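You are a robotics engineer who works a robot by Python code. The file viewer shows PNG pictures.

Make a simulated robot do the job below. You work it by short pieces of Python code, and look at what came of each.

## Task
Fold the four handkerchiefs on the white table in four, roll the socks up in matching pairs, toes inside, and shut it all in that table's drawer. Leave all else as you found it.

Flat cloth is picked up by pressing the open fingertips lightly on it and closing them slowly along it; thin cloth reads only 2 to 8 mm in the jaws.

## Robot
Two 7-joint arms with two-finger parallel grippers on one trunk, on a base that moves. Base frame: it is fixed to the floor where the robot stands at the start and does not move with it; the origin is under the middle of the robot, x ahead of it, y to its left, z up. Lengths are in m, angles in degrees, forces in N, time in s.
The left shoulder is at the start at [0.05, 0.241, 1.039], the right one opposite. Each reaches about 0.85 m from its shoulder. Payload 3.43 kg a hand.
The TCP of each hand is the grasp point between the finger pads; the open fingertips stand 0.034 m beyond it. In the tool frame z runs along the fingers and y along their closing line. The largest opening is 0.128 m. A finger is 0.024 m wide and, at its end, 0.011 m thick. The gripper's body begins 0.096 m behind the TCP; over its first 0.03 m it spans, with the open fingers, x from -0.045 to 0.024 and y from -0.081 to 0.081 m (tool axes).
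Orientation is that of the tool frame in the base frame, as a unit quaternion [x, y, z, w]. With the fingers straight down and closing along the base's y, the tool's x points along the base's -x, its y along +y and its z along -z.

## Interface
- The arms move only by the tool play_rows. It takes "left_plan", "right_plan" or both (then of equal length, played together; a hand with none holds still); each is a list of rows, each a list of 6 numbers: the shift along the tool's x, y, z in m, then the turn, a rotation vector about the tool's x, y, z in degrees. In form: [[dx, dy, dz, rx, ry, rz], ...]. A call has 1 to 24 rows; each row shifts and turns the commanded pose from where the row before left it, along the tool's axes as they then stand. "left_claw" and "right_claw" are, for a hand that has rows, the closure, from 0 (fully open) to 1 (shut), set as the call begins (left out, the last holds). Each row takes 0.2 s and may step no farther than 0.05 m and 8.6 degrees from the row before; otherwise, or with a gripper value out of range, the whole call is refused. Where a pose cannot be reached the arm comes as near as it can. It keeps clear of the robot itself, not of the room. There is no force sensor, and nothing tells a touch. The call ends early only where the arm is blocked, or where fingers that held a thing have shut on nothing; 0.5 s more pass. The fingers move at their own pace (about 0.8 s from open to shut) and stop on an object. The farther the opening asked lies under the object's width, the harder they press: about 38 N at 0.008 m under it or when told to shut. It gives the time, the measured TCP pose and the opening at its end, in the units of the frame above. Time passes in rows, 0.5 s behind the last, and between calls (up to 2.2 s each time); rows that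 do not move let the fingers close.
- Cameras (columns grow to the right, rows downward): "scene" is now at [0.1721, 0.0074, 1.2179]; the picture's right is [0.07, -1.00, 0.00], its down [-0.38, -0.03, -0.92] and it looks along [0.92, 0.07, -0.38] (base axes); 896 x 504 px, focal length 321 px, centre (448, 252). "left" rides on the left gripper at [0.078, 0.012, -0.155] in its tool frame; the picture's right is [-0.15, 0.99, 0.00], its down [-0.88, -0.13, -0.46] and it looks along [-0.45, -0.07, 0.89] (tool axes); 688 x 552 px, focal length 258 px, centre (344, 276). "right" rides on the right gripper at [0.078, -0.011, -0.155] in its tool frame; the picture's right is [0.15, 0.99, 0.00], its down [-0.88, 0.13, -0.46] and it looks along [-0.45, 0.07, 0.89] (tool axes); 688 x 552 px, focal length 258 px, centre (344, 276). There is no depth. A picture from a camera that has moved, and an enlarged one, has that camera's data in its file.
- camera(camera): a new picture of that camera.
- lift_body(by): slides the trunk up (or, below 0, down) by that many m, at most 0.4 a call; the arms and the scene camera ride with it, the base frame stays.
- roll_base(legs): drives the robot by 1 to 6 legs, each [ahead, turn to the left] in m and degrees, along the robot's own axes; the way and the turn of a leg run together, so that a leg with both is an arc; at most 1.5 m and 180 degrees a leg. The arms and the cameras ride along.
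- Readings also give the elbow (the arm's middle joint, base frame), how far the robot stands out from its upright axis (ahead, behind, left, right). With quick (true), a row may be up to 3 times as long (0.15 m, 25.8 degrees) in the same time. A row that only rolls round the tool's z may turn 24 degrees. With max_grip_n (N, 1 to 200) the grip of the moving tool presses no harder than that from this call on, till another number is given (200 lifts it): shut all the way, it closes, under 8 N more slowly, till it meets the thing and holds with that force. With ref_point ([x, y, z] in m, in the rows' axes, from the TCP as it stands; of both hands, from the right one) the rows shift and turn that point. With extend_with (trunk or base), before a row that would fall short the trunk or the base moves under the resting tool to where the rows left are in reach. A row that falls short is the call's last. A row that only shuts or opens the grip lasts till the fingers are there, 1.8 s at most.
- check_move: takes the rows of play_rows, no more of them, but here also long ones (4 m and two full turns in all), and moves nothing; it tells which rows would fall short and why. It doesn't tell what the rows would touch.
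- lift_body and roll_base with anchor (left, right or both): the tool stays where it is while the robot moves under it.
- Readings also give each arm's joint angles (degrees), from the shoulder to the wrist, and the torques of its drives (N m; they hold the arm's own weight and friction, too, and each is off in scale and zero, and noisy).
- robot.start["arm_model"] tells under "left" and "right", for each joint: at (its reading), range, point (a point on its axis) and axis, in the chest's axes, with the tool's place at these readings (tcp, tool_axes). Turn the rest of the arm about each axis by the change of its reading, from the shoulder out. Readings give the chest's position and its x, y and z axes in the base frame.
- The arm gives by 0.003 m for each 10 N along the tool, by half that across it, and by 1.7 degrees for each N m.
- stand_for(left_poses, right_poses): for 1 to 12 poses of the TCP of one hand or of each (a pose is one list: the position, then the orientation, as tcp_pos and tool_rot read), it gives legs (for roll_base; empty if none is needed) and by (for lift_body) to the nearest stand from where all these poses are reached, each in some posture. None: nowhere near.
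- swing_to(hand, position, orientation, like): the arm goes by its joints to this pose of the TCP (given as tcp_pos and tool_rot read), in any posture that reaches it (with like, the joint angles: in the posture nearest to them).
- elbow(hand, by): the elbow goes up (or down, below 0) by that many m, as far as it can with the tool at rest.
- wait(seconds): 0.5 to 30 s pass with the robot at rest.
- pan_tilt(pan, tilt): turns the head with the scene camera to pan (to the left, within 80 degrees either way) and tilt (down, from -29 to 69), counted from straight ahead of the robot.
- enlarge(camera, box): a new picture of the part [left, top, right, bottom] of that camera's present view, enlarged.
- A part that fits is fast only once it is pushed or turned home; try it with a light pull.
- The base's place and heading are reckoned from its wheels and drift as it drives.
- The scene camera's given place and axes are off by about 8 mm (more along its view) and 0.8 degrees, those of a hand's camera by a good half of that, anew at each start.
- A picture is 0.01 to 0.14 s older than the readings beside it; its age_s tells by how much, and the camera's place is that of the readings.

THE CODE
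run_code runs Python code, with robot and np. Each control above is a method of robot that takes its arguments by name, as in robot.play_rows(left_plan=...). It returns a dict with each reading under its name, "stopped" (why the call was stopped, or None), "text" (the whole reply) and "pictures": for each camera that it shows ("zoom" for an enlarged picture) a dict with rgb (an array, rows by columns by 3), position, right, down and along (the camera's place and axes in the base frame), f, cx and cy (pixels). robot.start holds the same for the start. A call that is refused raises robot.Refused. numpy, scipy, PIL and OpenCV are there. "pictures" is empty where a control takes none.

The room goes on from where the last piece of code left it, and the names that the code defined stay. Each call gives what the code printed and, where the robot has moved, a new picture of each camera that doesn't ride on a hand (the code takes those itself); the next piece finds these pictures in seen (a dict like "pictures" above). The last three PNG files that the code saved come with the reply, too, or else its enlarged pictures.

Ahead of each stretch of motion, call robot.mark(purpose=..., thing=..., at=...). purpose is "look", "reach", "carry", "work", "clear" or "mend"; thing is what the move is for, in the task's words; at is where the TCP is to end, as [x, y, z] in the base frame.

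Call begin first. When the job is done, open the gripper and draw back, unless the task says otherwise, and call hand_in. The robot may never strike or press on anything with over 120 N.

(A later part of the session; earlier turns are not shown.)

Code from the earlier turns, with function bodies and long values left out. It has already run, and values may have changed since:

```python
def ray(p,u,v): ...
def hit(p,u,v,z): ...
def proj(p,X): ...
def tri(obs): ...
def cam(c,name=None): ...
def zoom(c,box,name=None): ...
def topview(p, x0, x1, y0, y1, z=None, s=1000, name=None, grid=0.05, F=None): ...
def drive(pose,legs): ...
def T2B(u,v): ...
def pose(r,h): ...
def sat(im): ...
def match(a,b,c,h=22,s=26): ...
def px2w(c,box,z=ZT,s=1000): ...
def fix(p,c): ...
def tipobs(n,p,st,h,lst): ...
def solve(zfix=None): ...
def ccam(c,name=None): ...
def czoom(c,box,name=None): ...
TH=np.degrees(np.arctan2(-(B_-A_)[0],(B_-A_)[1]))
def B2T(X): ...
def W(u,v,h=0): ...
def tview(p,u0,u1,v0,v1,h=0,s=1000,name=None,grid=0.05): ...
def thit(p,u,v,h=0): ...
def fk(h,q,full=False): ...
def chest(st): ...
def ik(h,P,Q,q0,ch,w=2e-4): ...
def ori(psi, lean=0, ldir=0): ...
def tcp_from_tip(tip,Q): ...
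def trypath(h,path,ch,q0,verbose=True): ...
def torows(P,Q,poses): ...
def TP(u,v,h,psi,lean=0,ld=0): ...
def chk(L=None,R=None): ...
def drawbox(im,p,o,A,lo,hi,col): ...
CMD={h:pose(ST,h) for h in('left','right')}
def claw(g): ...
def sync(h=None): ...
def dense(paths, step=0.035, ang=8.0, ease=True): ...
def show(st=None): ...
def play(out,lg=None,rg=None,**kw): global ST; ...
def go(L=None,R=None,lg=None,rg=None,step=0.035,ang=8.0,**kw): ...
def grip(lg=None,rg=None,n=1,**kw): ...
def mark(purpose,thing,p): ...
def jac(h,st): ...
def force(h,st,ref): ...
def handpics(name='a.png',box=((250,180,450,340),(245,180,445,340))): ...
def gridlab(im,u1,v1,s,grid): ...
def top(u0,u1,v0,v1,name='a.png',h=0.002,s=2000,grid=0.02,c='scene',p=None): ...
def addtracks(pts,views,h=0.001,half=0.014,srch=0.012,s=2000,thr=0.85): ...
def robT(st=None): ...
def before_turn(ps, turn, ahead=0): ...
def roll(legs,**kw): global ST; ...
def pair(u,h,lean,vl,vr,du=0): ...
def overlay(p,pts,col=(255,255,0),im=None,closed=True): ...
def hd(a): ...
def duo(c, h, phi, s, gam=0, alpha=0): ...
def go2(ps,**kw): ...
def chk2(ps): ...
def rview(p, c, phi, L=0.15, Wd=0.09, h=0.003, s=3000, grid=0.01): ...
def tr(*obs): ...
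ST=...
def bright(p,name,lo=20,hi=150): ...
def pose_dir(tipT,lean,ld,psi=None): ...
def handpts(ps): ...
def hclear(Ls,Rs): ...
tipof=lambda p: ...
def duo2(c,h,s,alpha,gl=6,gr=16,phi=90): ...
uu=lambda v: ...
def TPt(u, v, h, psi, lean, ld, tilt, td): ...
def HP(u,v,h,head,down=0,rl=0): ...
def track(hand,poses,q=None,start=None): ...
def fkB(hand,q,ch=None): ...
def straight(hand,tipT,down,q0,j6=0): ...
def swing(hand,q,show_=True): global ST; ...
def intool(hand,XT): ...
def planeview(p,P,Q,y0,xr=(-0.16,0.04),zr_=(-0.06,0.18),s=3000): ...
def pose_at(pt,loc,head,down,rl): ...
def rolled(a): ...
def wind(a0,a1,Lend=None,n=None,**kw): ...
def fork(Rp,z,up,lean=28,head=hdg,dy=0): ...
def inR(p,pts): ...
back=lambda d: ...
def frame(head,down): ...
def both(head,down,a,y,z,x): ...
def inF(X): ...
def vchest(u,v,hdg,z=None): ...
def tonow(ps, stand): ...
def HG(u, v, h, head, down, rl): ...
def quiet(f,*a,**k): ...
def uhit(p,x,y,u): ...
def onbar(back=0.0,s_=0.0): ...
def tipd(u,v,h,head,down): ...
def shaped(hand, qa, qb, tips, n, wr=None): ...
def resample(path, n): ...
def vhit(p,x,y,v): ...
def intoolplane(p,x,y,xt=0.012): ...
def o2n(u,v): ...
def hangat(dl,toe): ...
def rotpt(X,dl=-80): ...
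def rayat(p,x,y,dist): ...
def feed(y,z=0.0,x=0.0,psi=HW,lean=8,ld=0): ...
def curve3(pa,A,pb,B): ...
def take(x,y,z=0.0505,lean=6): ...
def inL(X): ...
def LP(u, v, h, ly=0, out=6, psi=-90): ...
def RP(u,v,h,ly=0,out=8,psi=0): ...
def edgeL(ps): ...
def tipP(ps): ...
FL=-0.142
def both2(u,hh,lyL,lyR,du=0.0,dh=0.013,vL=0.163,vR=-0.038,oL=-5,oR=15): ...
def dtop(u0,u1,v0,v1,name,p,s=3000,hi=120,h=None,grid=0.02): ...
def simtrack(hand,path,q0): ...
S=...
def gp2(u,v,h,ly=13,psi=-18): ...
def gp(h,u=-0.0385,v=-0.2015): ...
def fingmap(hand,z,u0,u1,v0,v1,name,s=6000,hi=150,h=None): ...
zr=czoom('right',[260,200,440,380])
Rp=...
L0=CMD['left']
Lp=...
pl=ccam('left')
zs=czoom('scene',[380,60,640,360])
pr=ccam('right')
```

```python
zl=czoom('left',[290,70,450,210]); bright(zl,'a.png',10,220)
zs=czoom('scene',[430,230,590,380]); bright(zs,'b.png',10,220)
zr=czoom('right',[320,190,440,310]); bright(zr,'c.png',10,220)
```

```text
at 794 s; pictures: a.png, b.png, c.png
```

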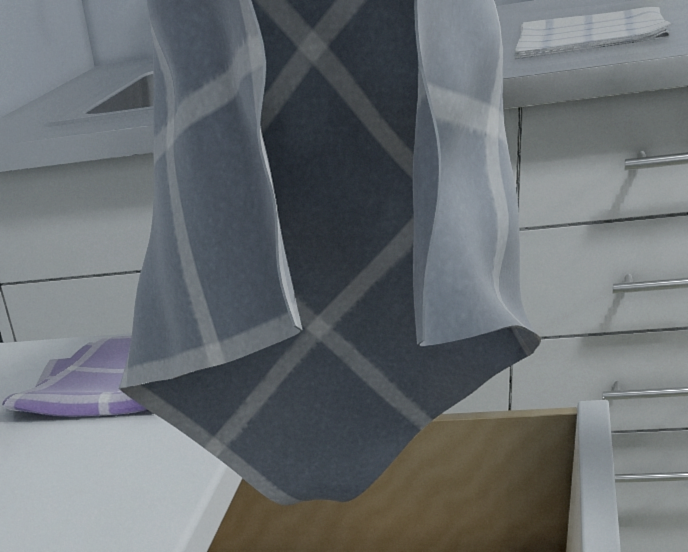

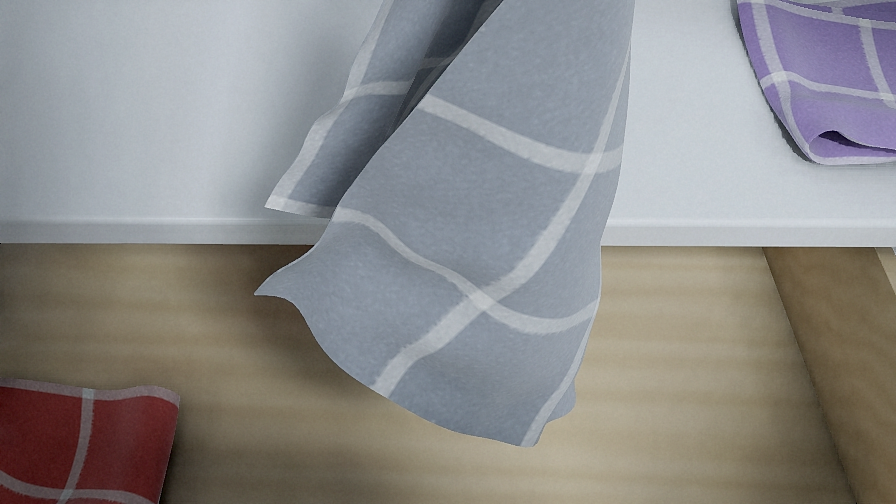

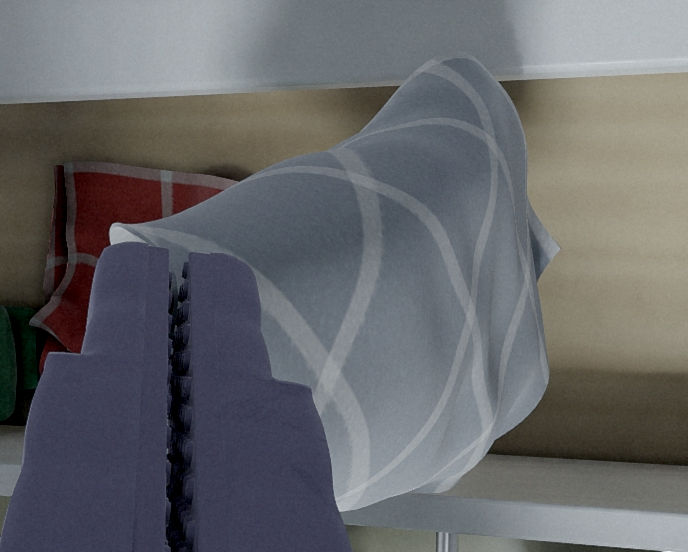

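```python
print('near corner'); Cn=tr((zl,421,344),(zs,255,294))
print('far corner'); Cf=tr((zl,302,330),(zs,265,207))
print('near flap fold'); tr((zl,540,342),(zs,530,446))
print('near edge stripe'); tr((zl,420,92),(zs,420,100))
for o in curve3(zl,[(440,343),(470,338),(500,330),(420,300),(415,250),(413,200)],zs,[(530,446),(440,424),(380,392),(325,355),(298,305),(275,295),(255,294),(275,272),(315,245),(340,200),(385,140),(425,93)]): print(np.round(o[1],4),round(o[0],1))
```

```text
near corner
[-0.1331  0.008   0.139 ] [[-12.9, -7.2], [-1.0, 11.4]]
far corner
[-0.0997  0.0041  0.1438] [[-13.7, -8.5], [-0.1, 11.9]]
near flap fold
[-0.1677 -0.0917  0.1011] [[-0.8, -0.4], [-0.1, 0.9]]
near edge stripe
[-0.1159 -0.0442  0.1996] [[-61.2, -53.6], [-1.5, 65.6]]
[-0.1396 -0.0139  0.1294] 0.4
[-0.1479 -0.0185  0.1287] 0.8
[-0.1559 -0.0308  0.1263] 1.4
[-0.1349 -0.0065  0.1437] 0.3
[-0.1349  0.0038  0.159 ] 0.8
[-0.134  -0.0027  0.1691] 1.1
at 794 s; pictures: none, as the robot has not moved
```

```python
robot.wait(seconds=3)
zl=czoom('left',[290,70,450,210]); zs=czoom('scene',[430,230,590,380]); zl2=czoom('left',[290,70,450,210])
bright(zl,'a.png',10,220); bright(zs,'b.png',10,220); bright(zl2,'c.png',10,220)
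```

```text
at 797 s; pictures: scene, a.png, b.png, c.png
```

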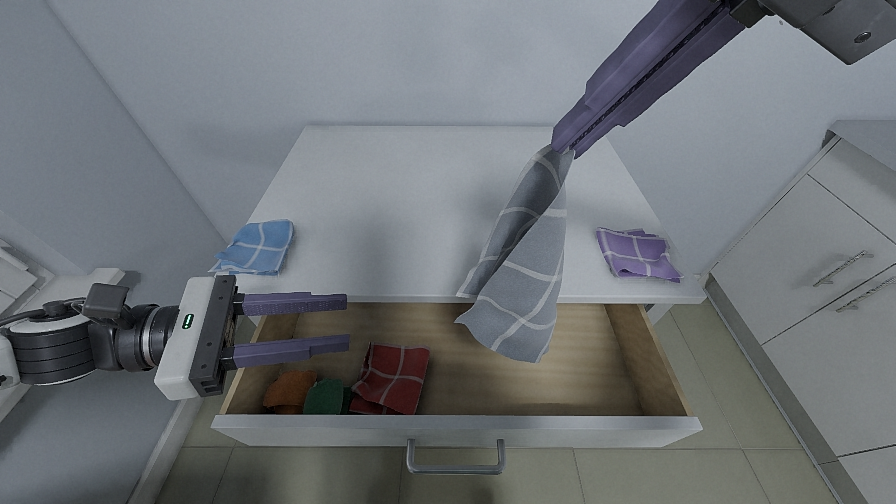

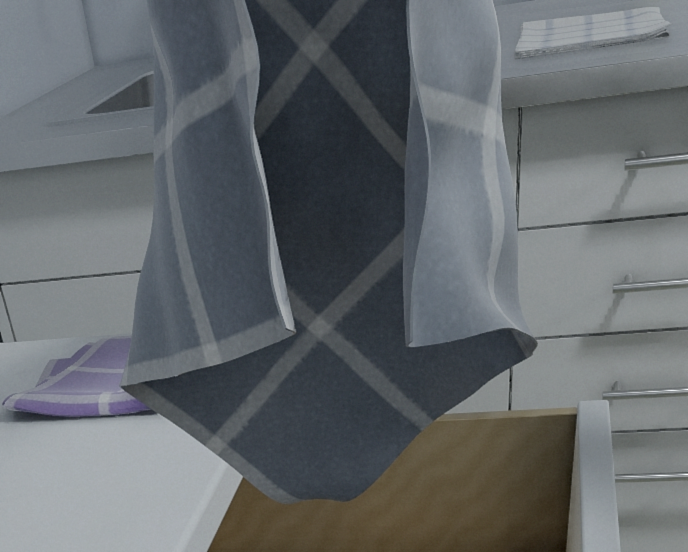

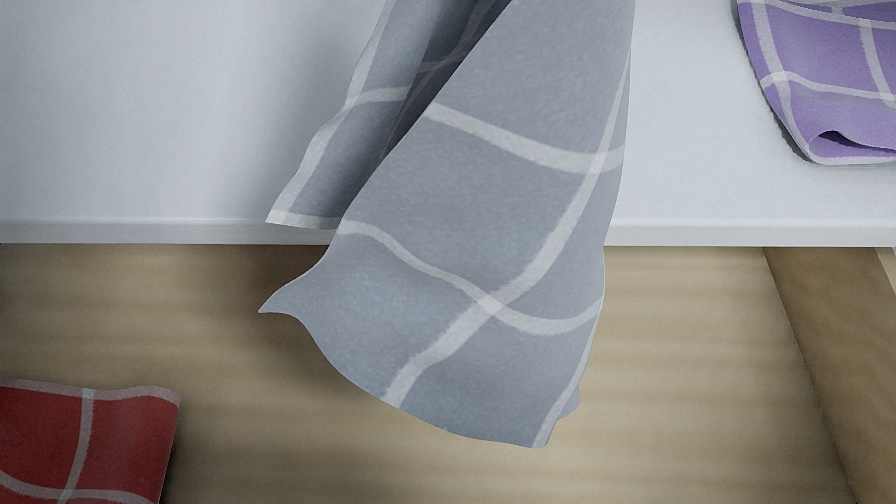

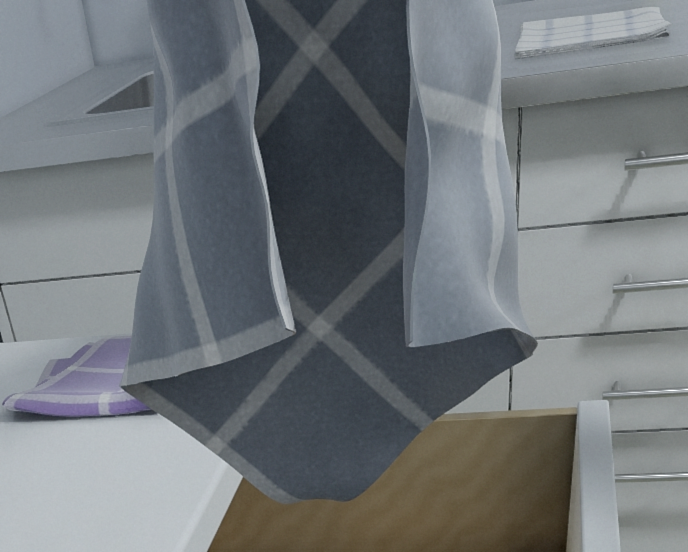

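```python
print('near corner'); Cn=tr((zl,411,346),(zs,258,312))
print('far corner'); Cf=tr((zl,294,331),(zs,266,221))
print('near flap fold'); tr((zl,536,346),(zs,542,447))
for o in curve3(zl,[(430,345),(470,337),(500,330),(415,300),(422,250),(427,200),(427,150)],zs,[(542,447),(450,432),(385,402),(330,365),(300,322),(280,313),(258,312),(280,288),(322,258),(345,210),(385,160),(430,103)]): print(np.round(o[1],4),round(o[0],1))
zs3=czoom('scene',[445,290,505,350]); zl3=czoom('left',[365,115,430,165]); bright(zs3,'a.png',10,220); bright(zl3,'b.png',10,220)
```

```text
near corner
[-0.1338  0.0065  0.136 ] [[0.6, 0.3], [0.0, -0.5]]
far corner
[-0.1002  0.0036  0.1416] [[-2.8, -1.7], [0.0, 2.4]]
near flap fold
[-0.1665 -0.0969  0.0979] [[-0.4, -0.2], [-0.0, 0.4]]
[-0.1372 -0.0098  0.1304] 0.7
[-0.148  -0.0167  0.1295] 1.3
[-0.156  -0.027   0.1275] 1.2
[-0.1345  0.0022  0.1464] 0.6
[-0.1362 -0.0012  0.1576] 1.2
[-0.1371 -0.0068  0.1678] 0.9
[-0.1366 -0.0139  0.1777] 1.1
at 797 s; pictures: a.png, b.png
```

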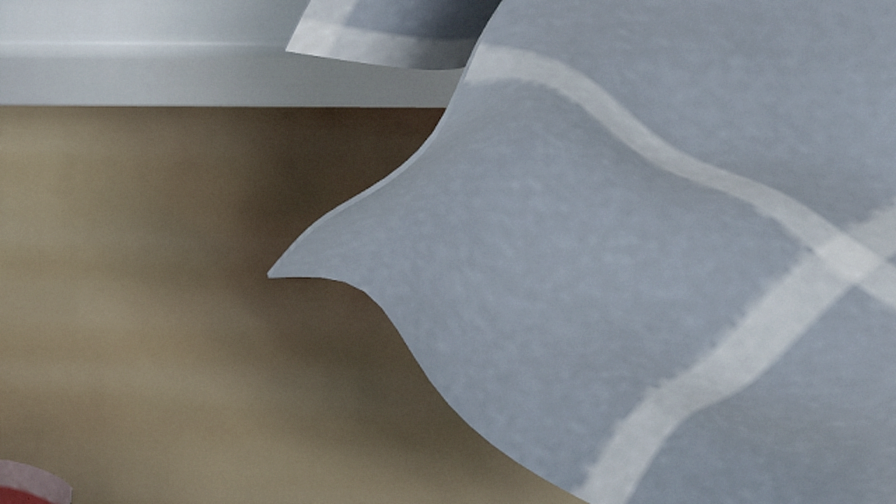

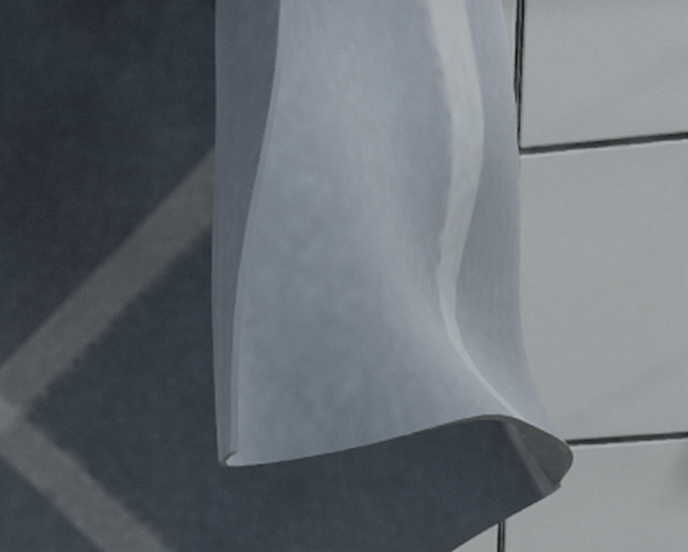

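```python
gl=HP(-0.138,-0.017,0.146,-87,10,0); pre=HP(-0.138,0.045,0.152,-85,10,0)
r=chk(L=[pre,gl]); print(track('left',[pre,gl]))
def lay(u,hh,ly,vL,sp=0.21,du=0.0,dh=0.0,oL=13,oR=8,psiR=-70):
    return LP(u,vL,FL+hh,ly,oL),RP(u+du,vL-sp,FL+hh+dh,ly,oR,psiR)
R0=CMD['right']
for vL in(-0.085,-0.06,-0.03,0.0):
  for oL in (13,22):
    sw=[(pre,R0),(gl,R0),(HP(-0.10,-0.02,0.14,-88,40),TP(-0.08,-0.16,0.27,-40,20,60)),(HP(-0.08,vL/2,0.135,-90,62),TP(-0.07,vL/2-0.19,0.19,-60,12,80))]+[lay(u,hh,ly,vL,oL=oL) for u,hh,ly in S]
    r=quiet(chk,L=[p[0] for p in sw],R=[p[1] for p in sw]); print(vL,oL,r['text'][:260])
```

```text
every row is in reach
(array([  75.,   58., -107.,  124.,    6.,   17., -123.]), np.float64(0.0))
-0.085 13 every row is in reach
-0.085 22 every row is in reach
-0.06 13 every row is in reach
-0.06 22 every row is in reach
-0.03 13 every row is in reach
-0.03 22 every row is in reach
0.0 13 every row is in reach
0.0 22 every row is in reach
at 797 s; pictures: scene
```

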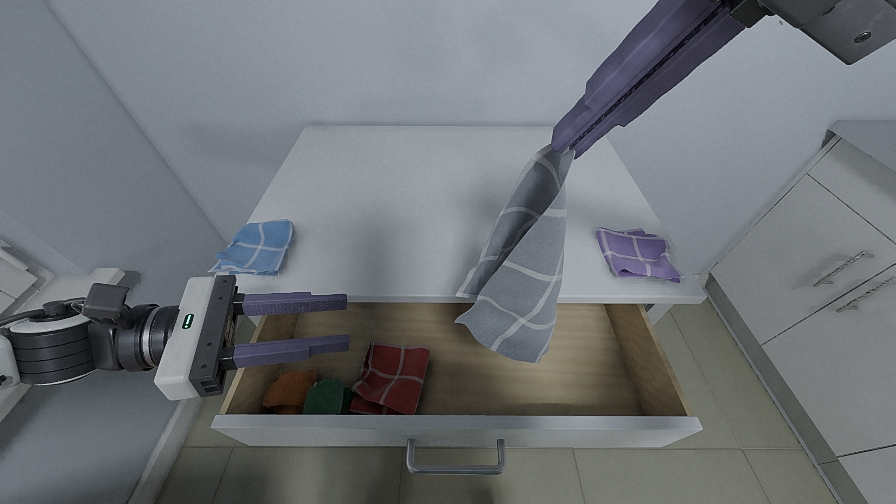

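```python
pre=HP(-0.136,0.030,0.151,-86,10,0)
mark('mend','grey handkerchief',gl)
go(L=[HP(-0.128,0.08,0.14,-82,12,0),pre],lg=0.03,step=[0.035,0.025]); show()
zl=czoom('left',[280,160,420,300]); bright(zl,'a.png',10,220)
zs=czoom('scene',[400,260,520,360]); bright(zs,'b.png',10,220)
```

```text
left tip [-0.1375  0.0317  0.1503] gap 0.0297 err mm [-1.5  1.6 -0.6] q [82, 66, -114, 125, 6, 25, -124] tq [7.43, 0.33, 5.02, 2.19]
right tip [-0.082  -0.0804  0.3409] gap 0.0017 err mm [-1.9 -0.6  0.9] q [105, 43, -59, 117, -76, 97, 92] tq [11.28, -0.78, 4.81, -2.9]
t 797.9 stopped None chest z 1.1881
at 798 s; pictures: scene, a.png, b.png
```

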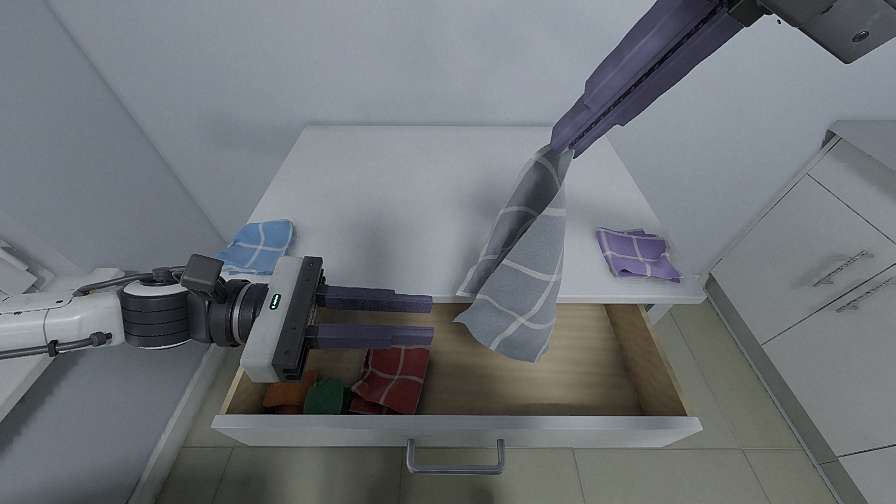

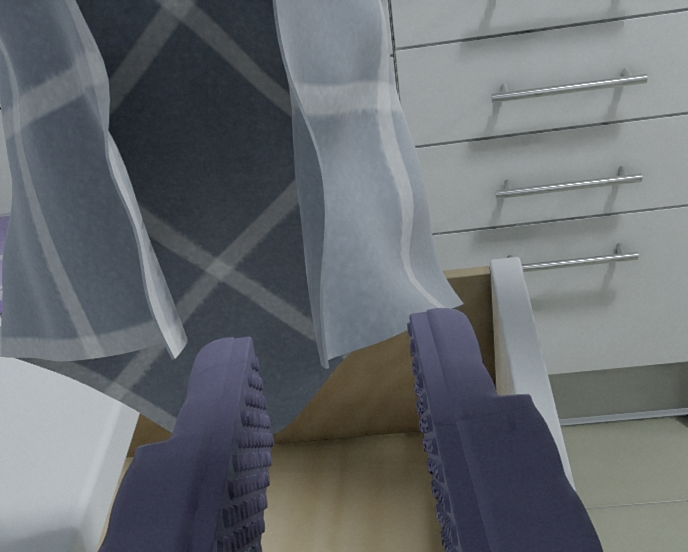

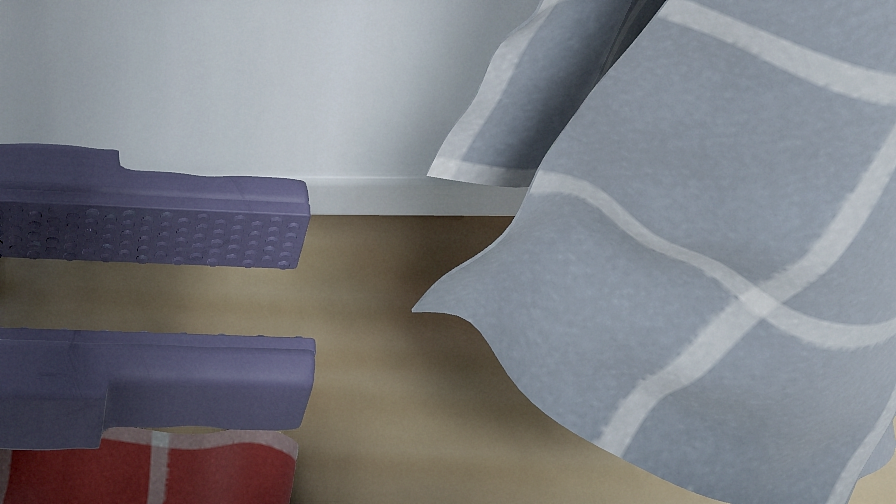

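```python
tr((zl,325,367),(zs,412,310))
gl=HP(-0.137,-0.020,0.1455,-87,10,0)
go(L=[gl],step=0.018)
zl=czoom('left',[280,160,420,300]); bright(zl,'a.png',10,220)
grip(lg=0.0,n=1,max_grip_n=200); show()
zs=czoom('scene',[420,250,560,370]); bright(zs,'b.png',10,220)
zl=czoom('left',[280,160,420,300]); bright(zl,'c.png',10,220)
```

```text
[-0.1325  0.0072  0.1376] [[1.8, 0.9], [0.4, -2.0]]
left tip [-0.1385 -0.0183  0.1448] gap 0.0017 err mm [-1.6  1.5 -0.7] q [77, 57, -108, 124, 8, 17, -126] tq [8.66, 0.97, 5.01, 2.34]
right tip [-0.0818 -0.0806  0.3408] gap 0.0017 err mm [-1.7 -0.8  0.8] q [105, 43, -59, 117, -76, 97, 92] tq [11.55, -1.32, 5.04, -2.47]
t 800.2 stopped None chest z 1.1881
at 801 s; pictures: scene, a.png, b.png, c.png
```

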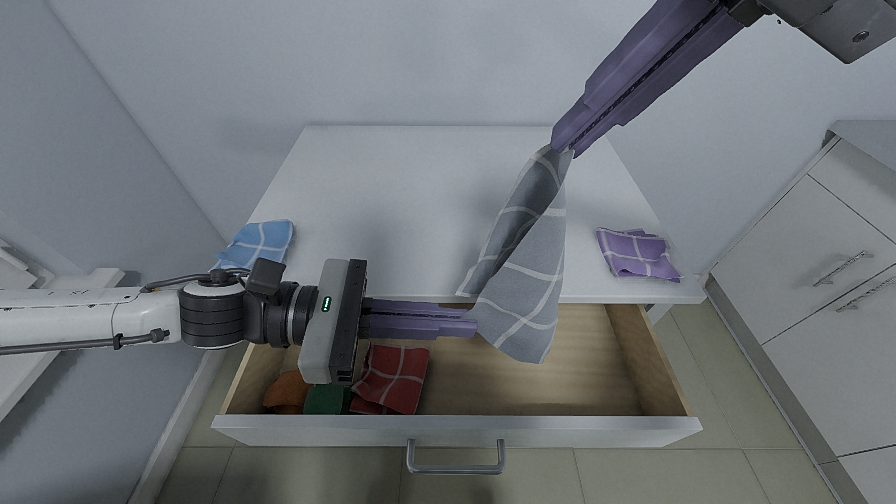

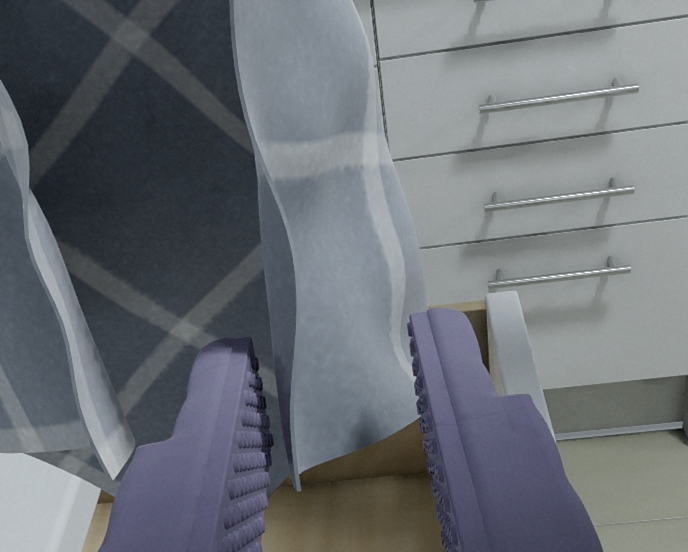

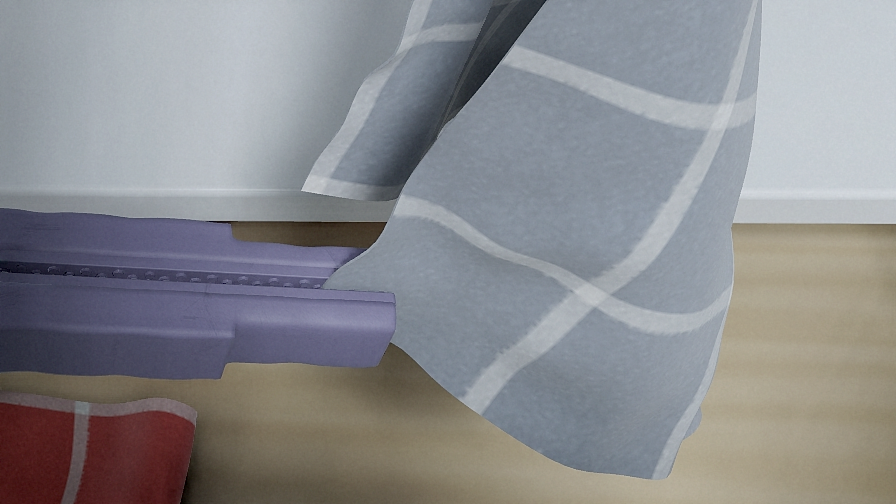

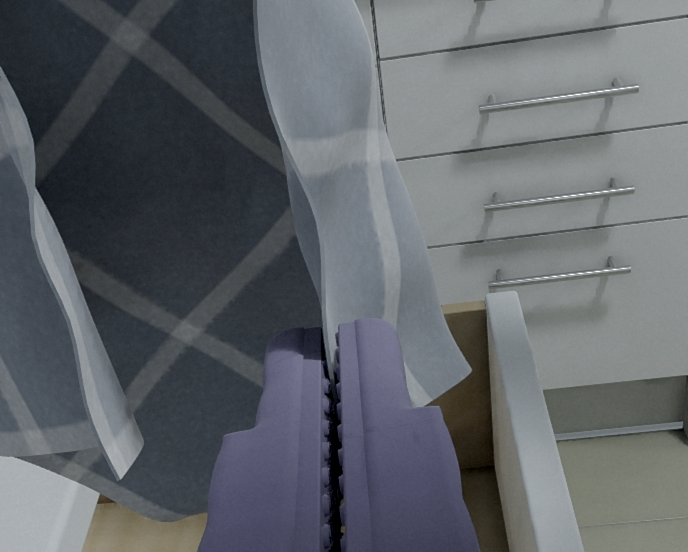

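```python
a0=tipof(CMD['left']); b0=tipof(CMD['right']); print(a0,b0,np.linalg.norm(a0-b0))
def sw_(ul,vl,hl,dn,el,du,psi,lean,ld,d=0.208):
    # left tip given; right tip d away, `el` degrees above the level
    r_=np.sqrt(d*d-du*du); e=np.radians(el)
    return HP(ul,vl,hl,-90 if dn>30 else -88,dn),TP(ul+du,vl-r_*np.cos(e),hl+r_*np.sin(e),psi,lean,ld)
SW=[sw_(-0.128,-0.018,0.155,27,54,0.04,-28,24,52,0.209),sw_(-0.116,-0.025,0.158,44,36,0.025,-44,19,62),sw_(-0.108,-0.036,0.155,61,17,0.01,-60,13,75),sw_(-0.10,-0.05,0.145,77,0,0,-74,8,90)]
Ls=[p[0] for p in SW]; Rs=[p[1] for p in SW]
r=chk(L=Ls,R=Rs); print(hclear(Ls,Rs)); print(track('left',Ls),track('right',Rs))
o=dense({'left':[CMD['left']]+Ls,'right':[CMD['right']]+Rs},0.028,6); print(np.round([np.linalg.norm(tipof(a)-tipof(b)) for a,b in zip(o['left'],o['right'])],3))
if 'fall short' not in r['text']:
    mark('mend','grey handkerchief',Rs[-1])
    play(o); show()
    pl=ccam('left'); bright(pl,'a.png',10,220)
    zs=czoom('scene',[470,240,740,430]); bright(zs,'b.png',10,220)
    pr=ccam('right'); bright(pr,'c.png',10,220)
```

```text
[-0.137  -0.02    0.1455] [-0.08 -0.08  0.34] 0.21137466735633198
every row is in reach
[0.21, 0.208, 0.208, 0.209, 0.209, 0.205, 0.193, 0.18, 0.168, 0.157, 0.146, 0.136, 0.128, 0.121, 0.112]
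(array([ 151.,  -16., -146.,  101.,   10.,   39.,  -61.]), np.float64(0.0)) (array([ 86.,  69., -73., 118., -80.,  96., 125.]), np.float64(0.0))
[0.209 0.208 0.209 0.21  0.209 0.208 0.208 0.208 0.208 0.208 0.208 0.208]
left tip [-0.102  -0.0474  0.1435] gap 0.0017 err mm [-2.1  2.4 -1.5] q [150, -14, -145, 102, 6, 38, -57] tq [9.81, 6.52, 0.77, -4.24]
right tip [-0.1026 -0.2583  0.1456] gap 0.0017 err mm [-2.6 -0.5  0.6] q [85, 69, -71, 119, -80, 97, 125] tq [10.22, 0.05, 5.84, -1.14]
t 803.6 stopped None chest z 1.1877
at 805 s; pictures: scene, a.png, b.png, c.png
```

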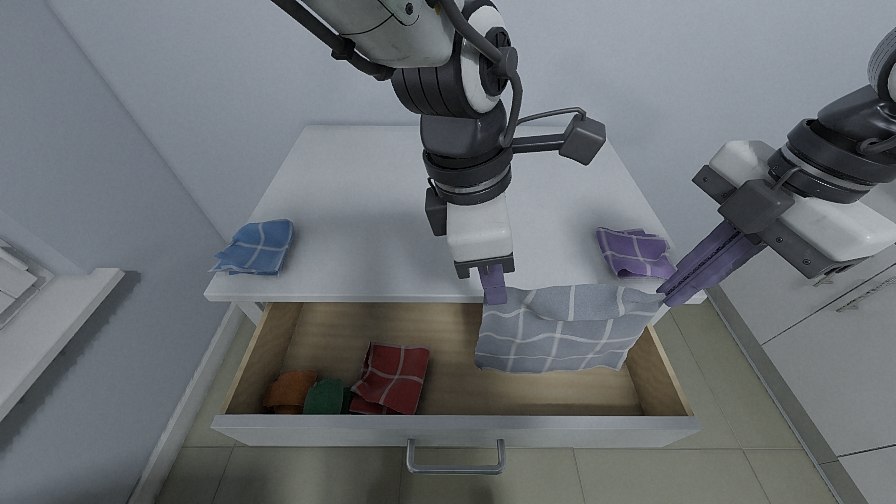

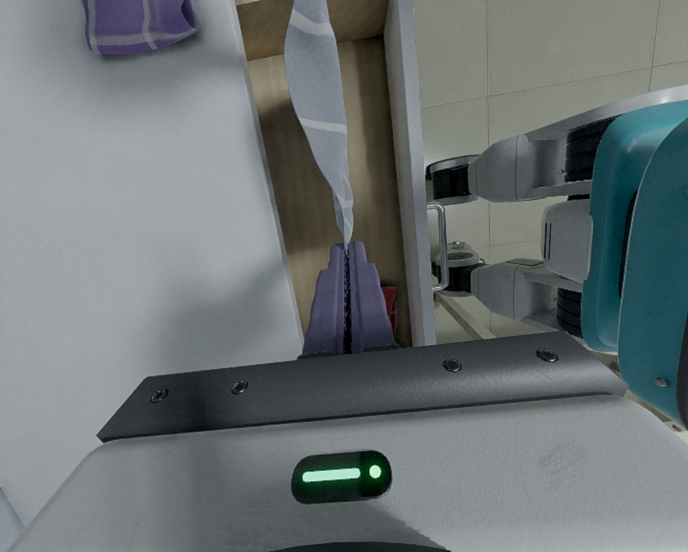

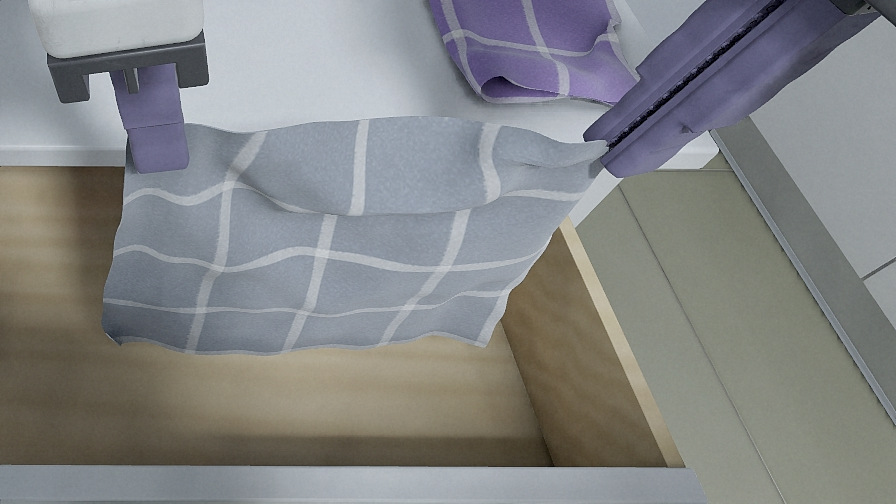

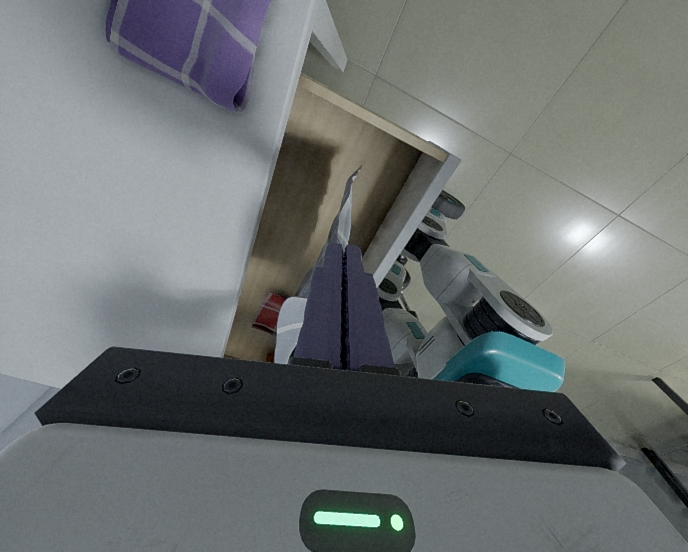

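```python
z1=czoom('scene',[590,260,700,340]); bright(z1,'a.png',40,220)
z2=czoom('scene',[470,265,590,345]); bright(z2,'b.png',40,220)
z3=czoom('left',[250,0,420,260]); bright(z3,'c.png',10,200)
```

```text
at 805 s; pictures: a.png, b.png, c.png
```

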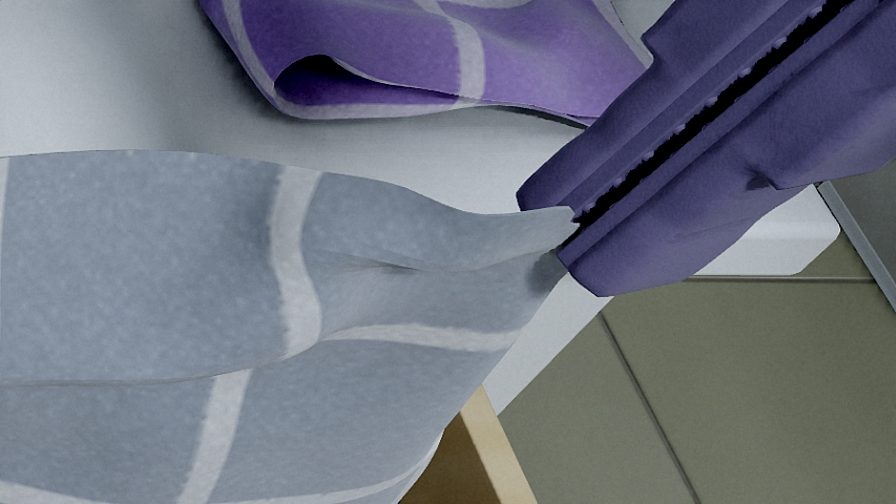

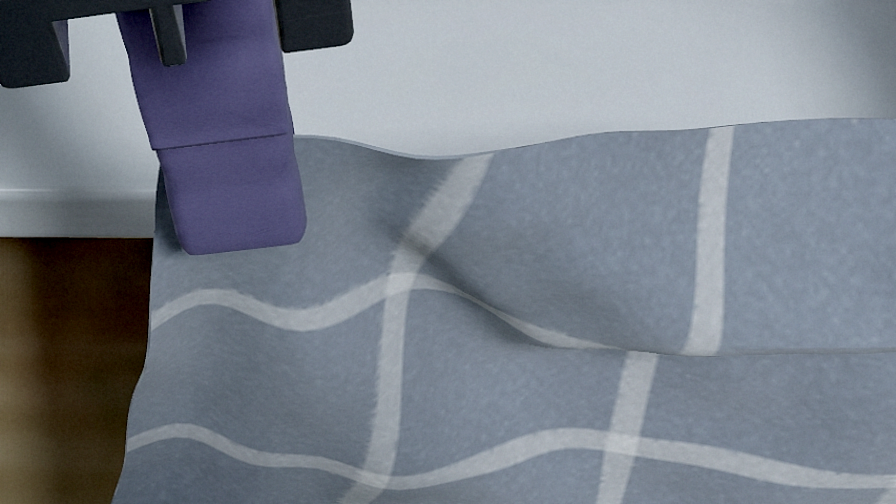

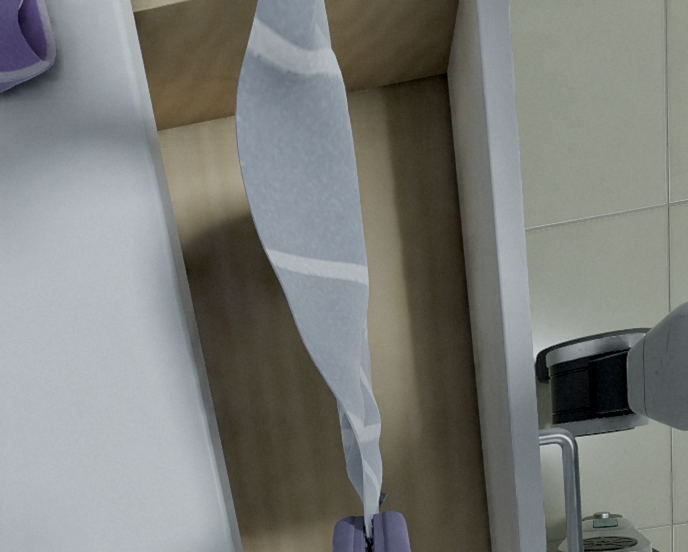

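```python
def lay(u,hh,ly,vL=-0.078,sp=0.222,du=0.0,dh=0.008,oL=13,oR=8,psiR=-80):
    return LP(u,vL,FL+hh,ly,oL),RP(u+du,vL-sp,FL+hh+dh,ly,oR,psiR)
for oL in(13,20):
    sw=[lay(u,hh,ly,oL=oL) for u,hh,ly in S]
    r=quiet(chk,L=[p[0] for p in sw],R=[p[1] for p in sw]); print(oL,r['text'][:360])
    for k in range(1,len(sw)+1): print(track('left',[p[0] for p in sw[:k]]),track('right',[p[1] for p in sw[:k]]))
    for p in sw:
        X=np.array([B2T(x) for x in handpts(p[1])]); Y=np.array([B2T(x) for x in handpts(p[0])]); print('R body umax,hmin,vmin',np.round([X[:18,0].max(),X[:18,2].min(),X[:18,1].min(),X[18:26,2].min()],3),'L',np.round([Y[:18,0].max(),Y[:18,0].min(),Y[:18,2].min()],3))
print(ST['left_elbow'] if 'left_elbow' in ST else [k for k in ST])
```

```text
13 every row is in reach
(array([ 134.,  -17., -146.,   82.,   -4.,   44.,  -53.]), np.float64(0.0)) (array([ 83.,  64., -74., 101., -85.,  95., 117.]), np.float64(0.0))
(array([ 134.,  -18., -146.,   90.,   -5.,   35.,  -51.]), np.float64(0.0)) (array([ 78.,  70., -75., 109., -87.,  89., 119.]), np.float64(0.0))
(array([ 133.,  -22., -144.,  100.,   -7.,   22.,  -45.]), np.float64(0.0)) (array([ 71.,  78., -80., 120., -91.,  80., 121.]), np.float64(0.0))
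(array([ 125.,  -22., -141.,  106.,  -44.,   14.,   -9.]), np.float64(0.0)) (array([ 65.,  83., -85., 127., -98.,  71., 123.]), np.float64(0.0))
(array([ 119.,  -22., -144.,  101.,  -59.,   15.,    1.]), np.float64(0.0)) (array([  63.,   79.,  -86.,  122., -103.,   66.,  123.]), np.float64(0.0))
(array([ 111.,  -20., -145.,   95.,  -79.,   18.,   14.]), np.float64(0.0)) (array([  60.,   75.,  -87.,  116., -108.,   60.,  123.]), np.float64(0.0))
(array([  98.,  -17., -146.,   86.,  -97.,   22.,   22.]), np.float64(0.0)) (array([  56.,   69.,  -90.,  107., -114.,   51.,  123.]), np.float64(0.0))
R body umax,hmin,vmin [ 0.05   0.243 -0.364  0.273] L [ 0.047 -0.115  0.229]
R body umax,hmin,vmin [ 0.02   0.206 -0.364  0.236] L [ 0.017 -0.145  0.192]
R body umax,hmin,vmin [-0.036  0.155 -0.364  0.185] L [-0.039 -0.201  0.141]
R body umax,hmin,vmin [-0.081  0.107 -0.364  0.137] L [-0.084 -0.246  0.093]
R body umax,hmin,vmin [-0.058  0.079 -0.364  0.112] L [-0.06  -0.226  0.064]
R body umax,hmin,vmin [-0.032  0.041 -0.364  0.078] L [-0.034 -0.204  0.026]
R body umax,hmin,vmin [-0.009 -0.015 -0.364  0.026] L [-0.01  -0.184 -0.031]
20 every row is in reach
(array([ 134.,  -12., -146.,   88.,    0.,   37.,  -60.]), np.float64(0.0)) (array([ 83.,  64., -74., 101., -85.,  95., 117.]), np.float64(0.0))
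(array([ 132.,  -13., -146.,   95.,    0.,   28.,  -59.]), np.float64(0.0)) (array([ 78.,  70., -75., 109., -87.,  89., 119.]), np.float64(0.0))
(array([ 131.,  -16., -145.,  105.,    1.,   14.,  -58.]), np.float64(0.0)) (array([ 71.,  78., -80., 120., -91.,  80., 121.]), np.float64(0.0))
(array([ 126.,  -21., -146.,  110.,    2.,    3.,  -57.]), np.float64(0.0)) (array([ 65.,  83., -85., 127., -98.,  71., 123.]), np.float64(0.0))
(array([ 118.,  -18., -146.,  105.,  -85.,    6.,   23.]), np.float64(0.0)) (array([  63.,   79.,  -86.,  122., -103.,   66.,  123.]), np.float64(0.0))
(array([ 109.,  -14., -146.,   99., -105.,   12.,   34.]), np.float64(0.0)) (array([  60.,   75.,  -87.,  116., -108.,   60.,  123.]), np.float64(0.0))
(array([  96.,  -11., -145.,   89., -116.,   18.,   34.]), np.float64(0.0)) (array([  56.,   69.,  -90.,  107., -114.,   51.,  123.]), np.float64(0.0))
R body umax,hmin,vmin [ 0.05   0.243 -0.364  0.273] L [ 0.047 -0.115  0.219]
R body umax,hmin,vmin [ 0.02   0.206 -0.364  0.236] L [ 0.017 -0.145  0.182]
R body umax,hmin,vmin [-0.036  0.155 -0.364  0.185] L [-0.039 -0.201  0.131]
R body umax,hmin,vmin [-0.081  0.107 -0.364  0.137] L [-0.084 -0.246  0.083]
R body umax,hmin,vmin [-0.058  0.079 -0.364  0.112] L [-0.06  -0.226  0.054]
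R body umax,hmin,vmin [-0.032  0.041 -0.364  0.078] L [-0.033 -0.204  0.016]
R body umax,hmin,vmin [-0.009 -0.015 -0.364  0.026] L [-0.008 -0.183 -0.041]
[0.525, 0.347, 1.437]
at 805 s; pictures: scene
```

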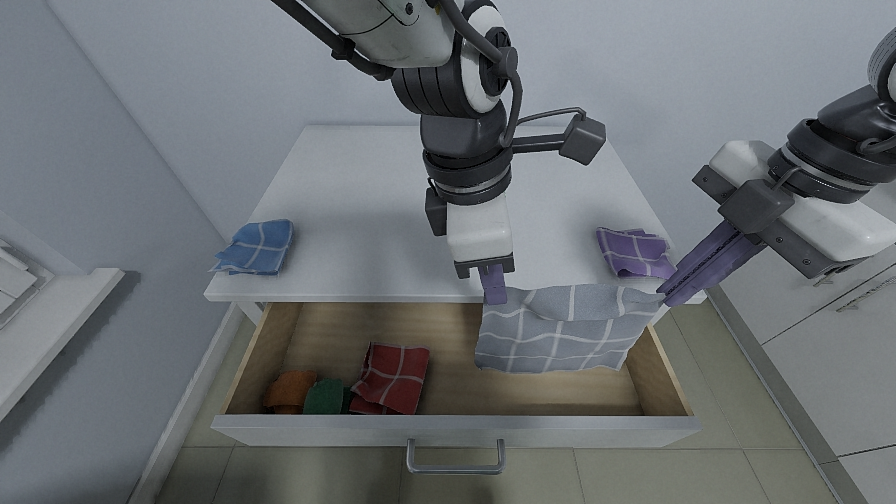

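```python
ch=chest(ST); P,Q=CMD['left']
for q0 in ([150,-14,-145,102,6,38,-57],[130,5,-120,102,-40,45,-30],[110,20,-100,102,-60,60,-20],[90,25,-80,102,-80,75,-10]):
    q,e=ik('left',P,Q,np.array(q0,float),ch); f=fkB('left',q); print(np.round(q),e,np.round(f[2],3) if np.ndim(f[2])==1 else np.round(f[2][3],3))
```

```text
[ 150.  -14. -145.  101.    6.   39.  -57.] 1.224515282678617e-08 [0.526 0.346 1.437]
[ 133.    2. -126.  101.  -40.   46.  -22.] 4.914663292143909e-08 [0.591 0.436 1.391]
[ 115.   11. -106.  101.  -65.   63.   -7.] 9.990658272271894e-08 [0.634 0.483 1.314]
[ 96.  13. -85. 101. -83.  82.  -2.] 8.335599234085367e-08 [0.657 0.495 1.219]
at 805 s; pictures: none, as the robot has not moved
```

```python
mark('mend','grey handkerchief',lay(-0.036,0.262,0)[1])
ST=robot.elbow(hand='left',by=-0.12); show()
sw=[lay(u,hh,ly) for u,hh,ly in S]
r=chk(L=[p[0] for p in sw],R=[p[1] for p in sw])
for k in range(1,len(sw)+1): print(track('left',[p[0] for p in sw[:k]]))
if 'fall short' not in r['text']:
    go2([lay(-0.07,0.275,0,vL=-0.062,sp=0.218,dh=0.005,psiR=-78),lay(-0.036,0.262,0,vL=-0.074,sp=0.222)],step=0.014); show()
    pl=ccam('left'); bright(pl,'a.png',10,220)
    zs=czoom('scene',[470,230,740,420]); bright(zs,'b.png',10,220)
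    pr=ccam('right'); bright(pr,'c.png',10,220)
```

```text
left tip [-0.1013 -0.0478  0.1441] gap 0.0017 err mm [-1.5  2.  -0.9] q [117, 11, -108, 102, -64, 61, -8] tq [12.19, 1.4, 5.09, -2.41]
right tip [-0.1028 -0.2588  0.1456] gap 0.0017 err mm [-2.7 -0.9  0.6] q [85, 69, -71, 119, -80, 97, 125] tq [9.65, 0.28, 5.52, -0.48]
t 806.5 stopped None chest z 1.188
every row is in reach
(array([ 109.,    3., -109.,   82.,  -64.,   63.,  -18.]), np.float64(0.0))
(array([ 107.,    4., -112.,   90.,  -68.,   57.,  -12.]), np.float64(0.0))
(array([ 105.,    2., -117.,  100.,  -79.,   49.,    2.]), np.float64(0.0))
(array([ 103.,   -2., -122.,  106.,  -90.,   43.,   16.]), np.float64(0.0))
(array([ 101.,   -4., -126.,  101.,  -92.,   40.,   15.]), np.float64(0.0))
(array([  98.,   -6., -130.,   95.,  -98.,   37.,   15.]), np.float64(0.0))
(array([  91.,   -9., -135.,   86., -105.,   34.,   17.]), np.float64(0.0))
left tip [-0.0377 -0.0718  0.1185] gap 0.0017 err mm [-1.8  2.1 -1.5] q [109, 5, -109, 84, -64, 64, -18] tq [13.76, 2.06, 6.08, -2.03]
right tip [-0.0389 -0.2967  0.1289] gap 0.0017 err mm [-2.9 -1.   0.9] q [84, 65, -74, 103, -84, 96, 118] tq [11.71, 0.86, 6.61, 0.21]
t 808.2 stopped None chest z 1.1884
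at 810 s; pictures: scene, a.png, b.png, c.png
```

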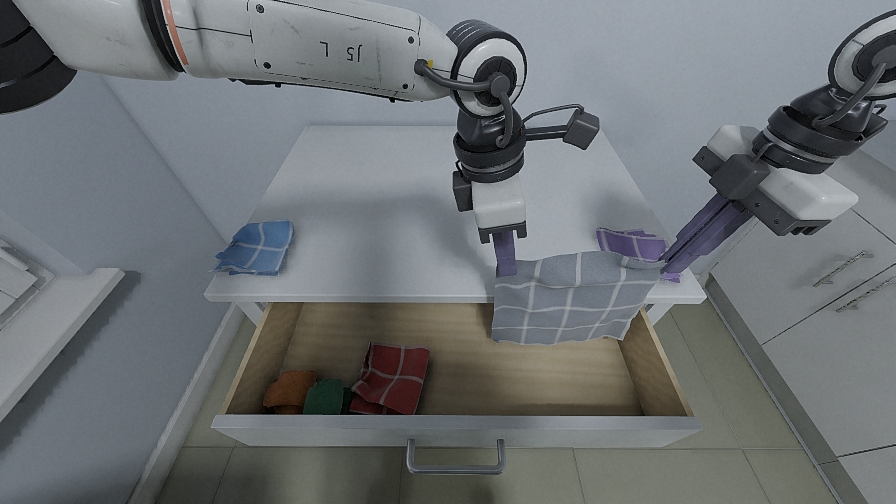

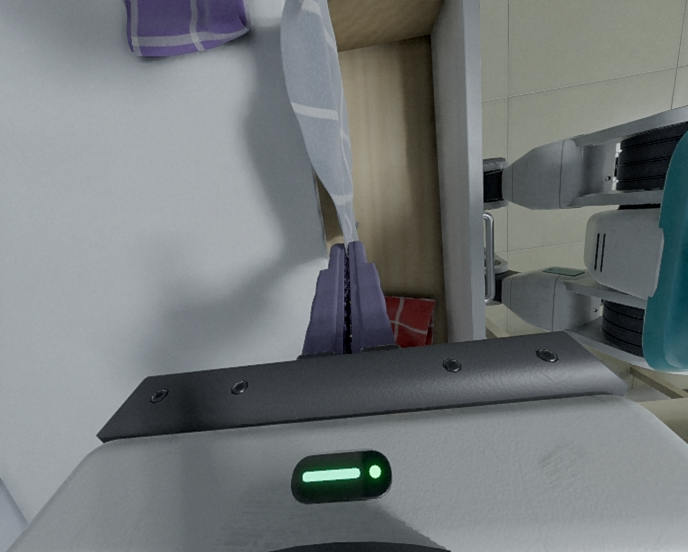

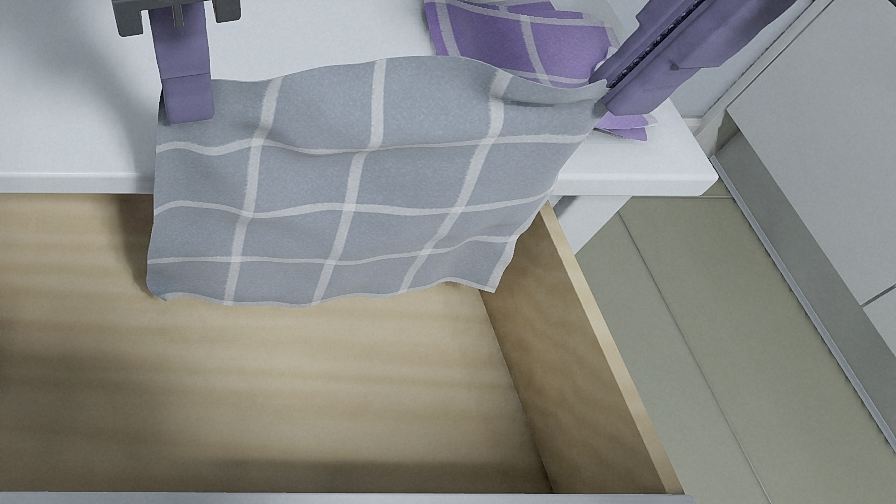

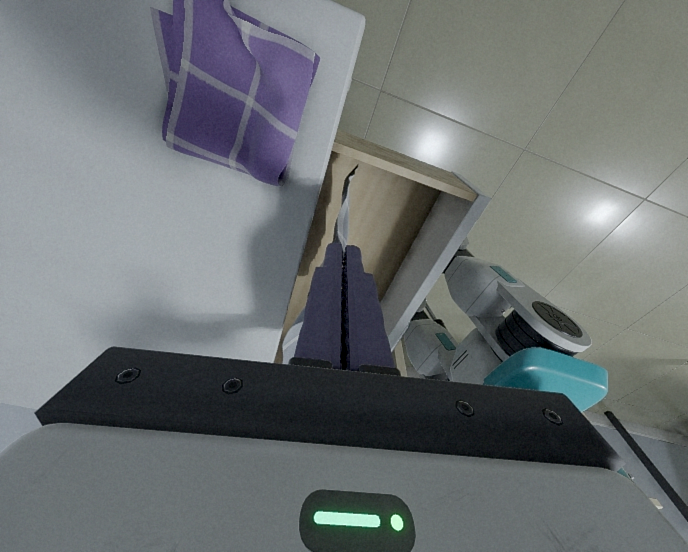

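```python
zl=czoom('left',[250,0,420,260]); bright(zl,'a.png',10,200)
zr=czoom('right',[300,140,400,260]); bright(zr,'b.png',10,200)
z1=czoom('scene',[600,235,690,295]); bright(z1,'c.png',40,220)
for (x,y) in[(276,77),(380,60),(503,70)]:
    print(np.round(uhit(zs,x,y,-0.02),3),np.round(uhit(zs,x,y,-0.0),3))
for (x,y) in[(160,299),(230,305),(315,303),(400,292),(493,292)]:
    print('bottom',np.round(uhit(zs,x,y,-0.038),3))
```

```text
[-0.02  -0.121  0.122] [ 0.    -0.13   0.098]
[-0.02  -0.174  0.137] [ 0.    -0.186  0.114]
[-0.02  -0.243  0.129] [ 0.    -0.26   0.106]
bottom [-0.038 -0.083 -0.115]
bottom [-0.038 -0.137 -0.123]
bottom [-0.038 -0.199 -0.118]
bottom [-0.038 -0.257 -0.099]
bottom [-0.038 -0.324 -0.098]
at 810 s; pictures: a.png, b.png, c.png
```

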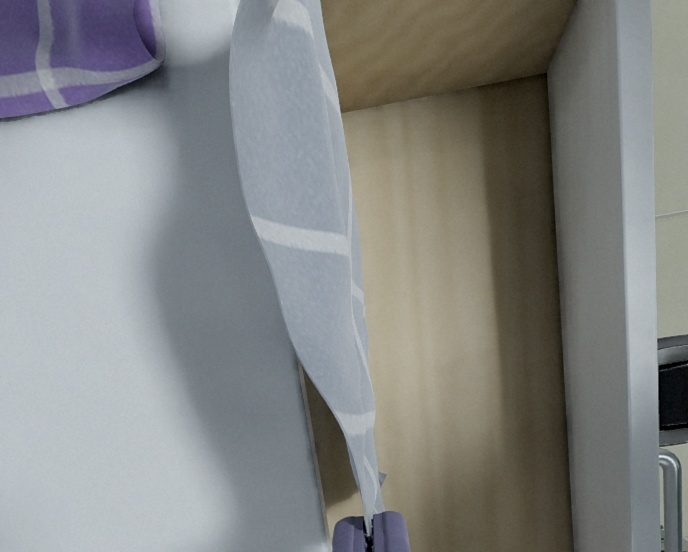

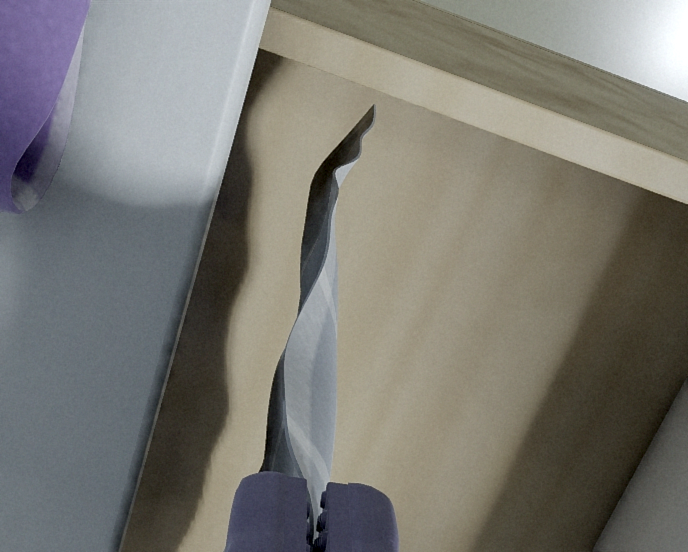

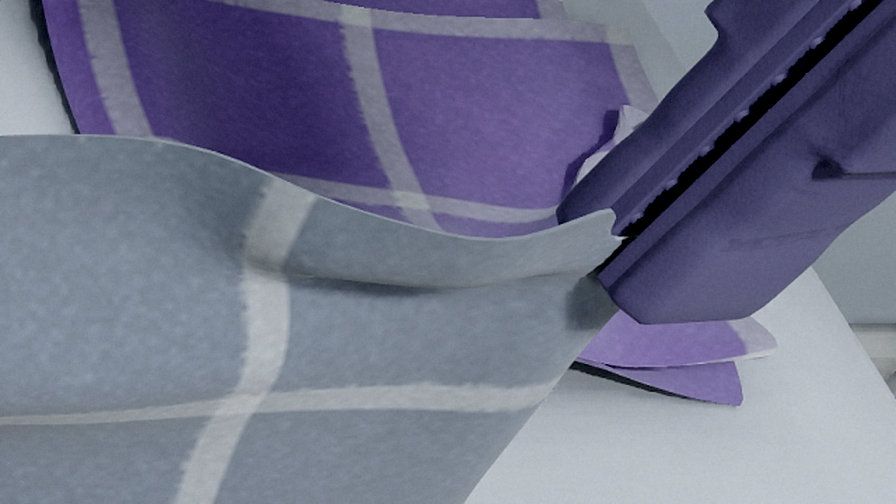

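```python
e1=tr((zl,341,422),(zs,276,77)); e2=tr((zl,254,223),(zs,380,60)); e3=tr((zl,275,12),(zs,503,70))
br=tr((zr,374,104),(zs,493,292))
tl=tipof(pose(ST,'left')); trr=tipof(pose(ST,'right')); print(tl,trr,np.linalg.norm(tl-trr))
print(np.linalg.norm(e1-e2),np.linalg.norm(e2-e3),np.linalg.norm(e3-trr),np.linalg.norm(e1-tl))
```

```text
[-0.0342 -0.115   0.1381] [[-0.2, 0.9], [0.5, 0.2]]
[-0.0163 -0.1764  0.1324] [[0.1, 1.9], [1.0, -0.0]]
[-0.0332 -0.227   0.1423] [[-3.2, -28.0], [-10.7, 2.7]]
[-0.0405 -0.3227 -0.0944] [[-3.6, 1.2], [1.3, 1.2]]
[-0.0377 -0.0718  0.1185] [-0.0389 -0.2967  0.1289] 0.22519155547236078
0.06416705801502179 0.05428804779759655 0.07121675241440616 0.04764066001472298
at 810 s; pictures: none, as the robot has not moved
```

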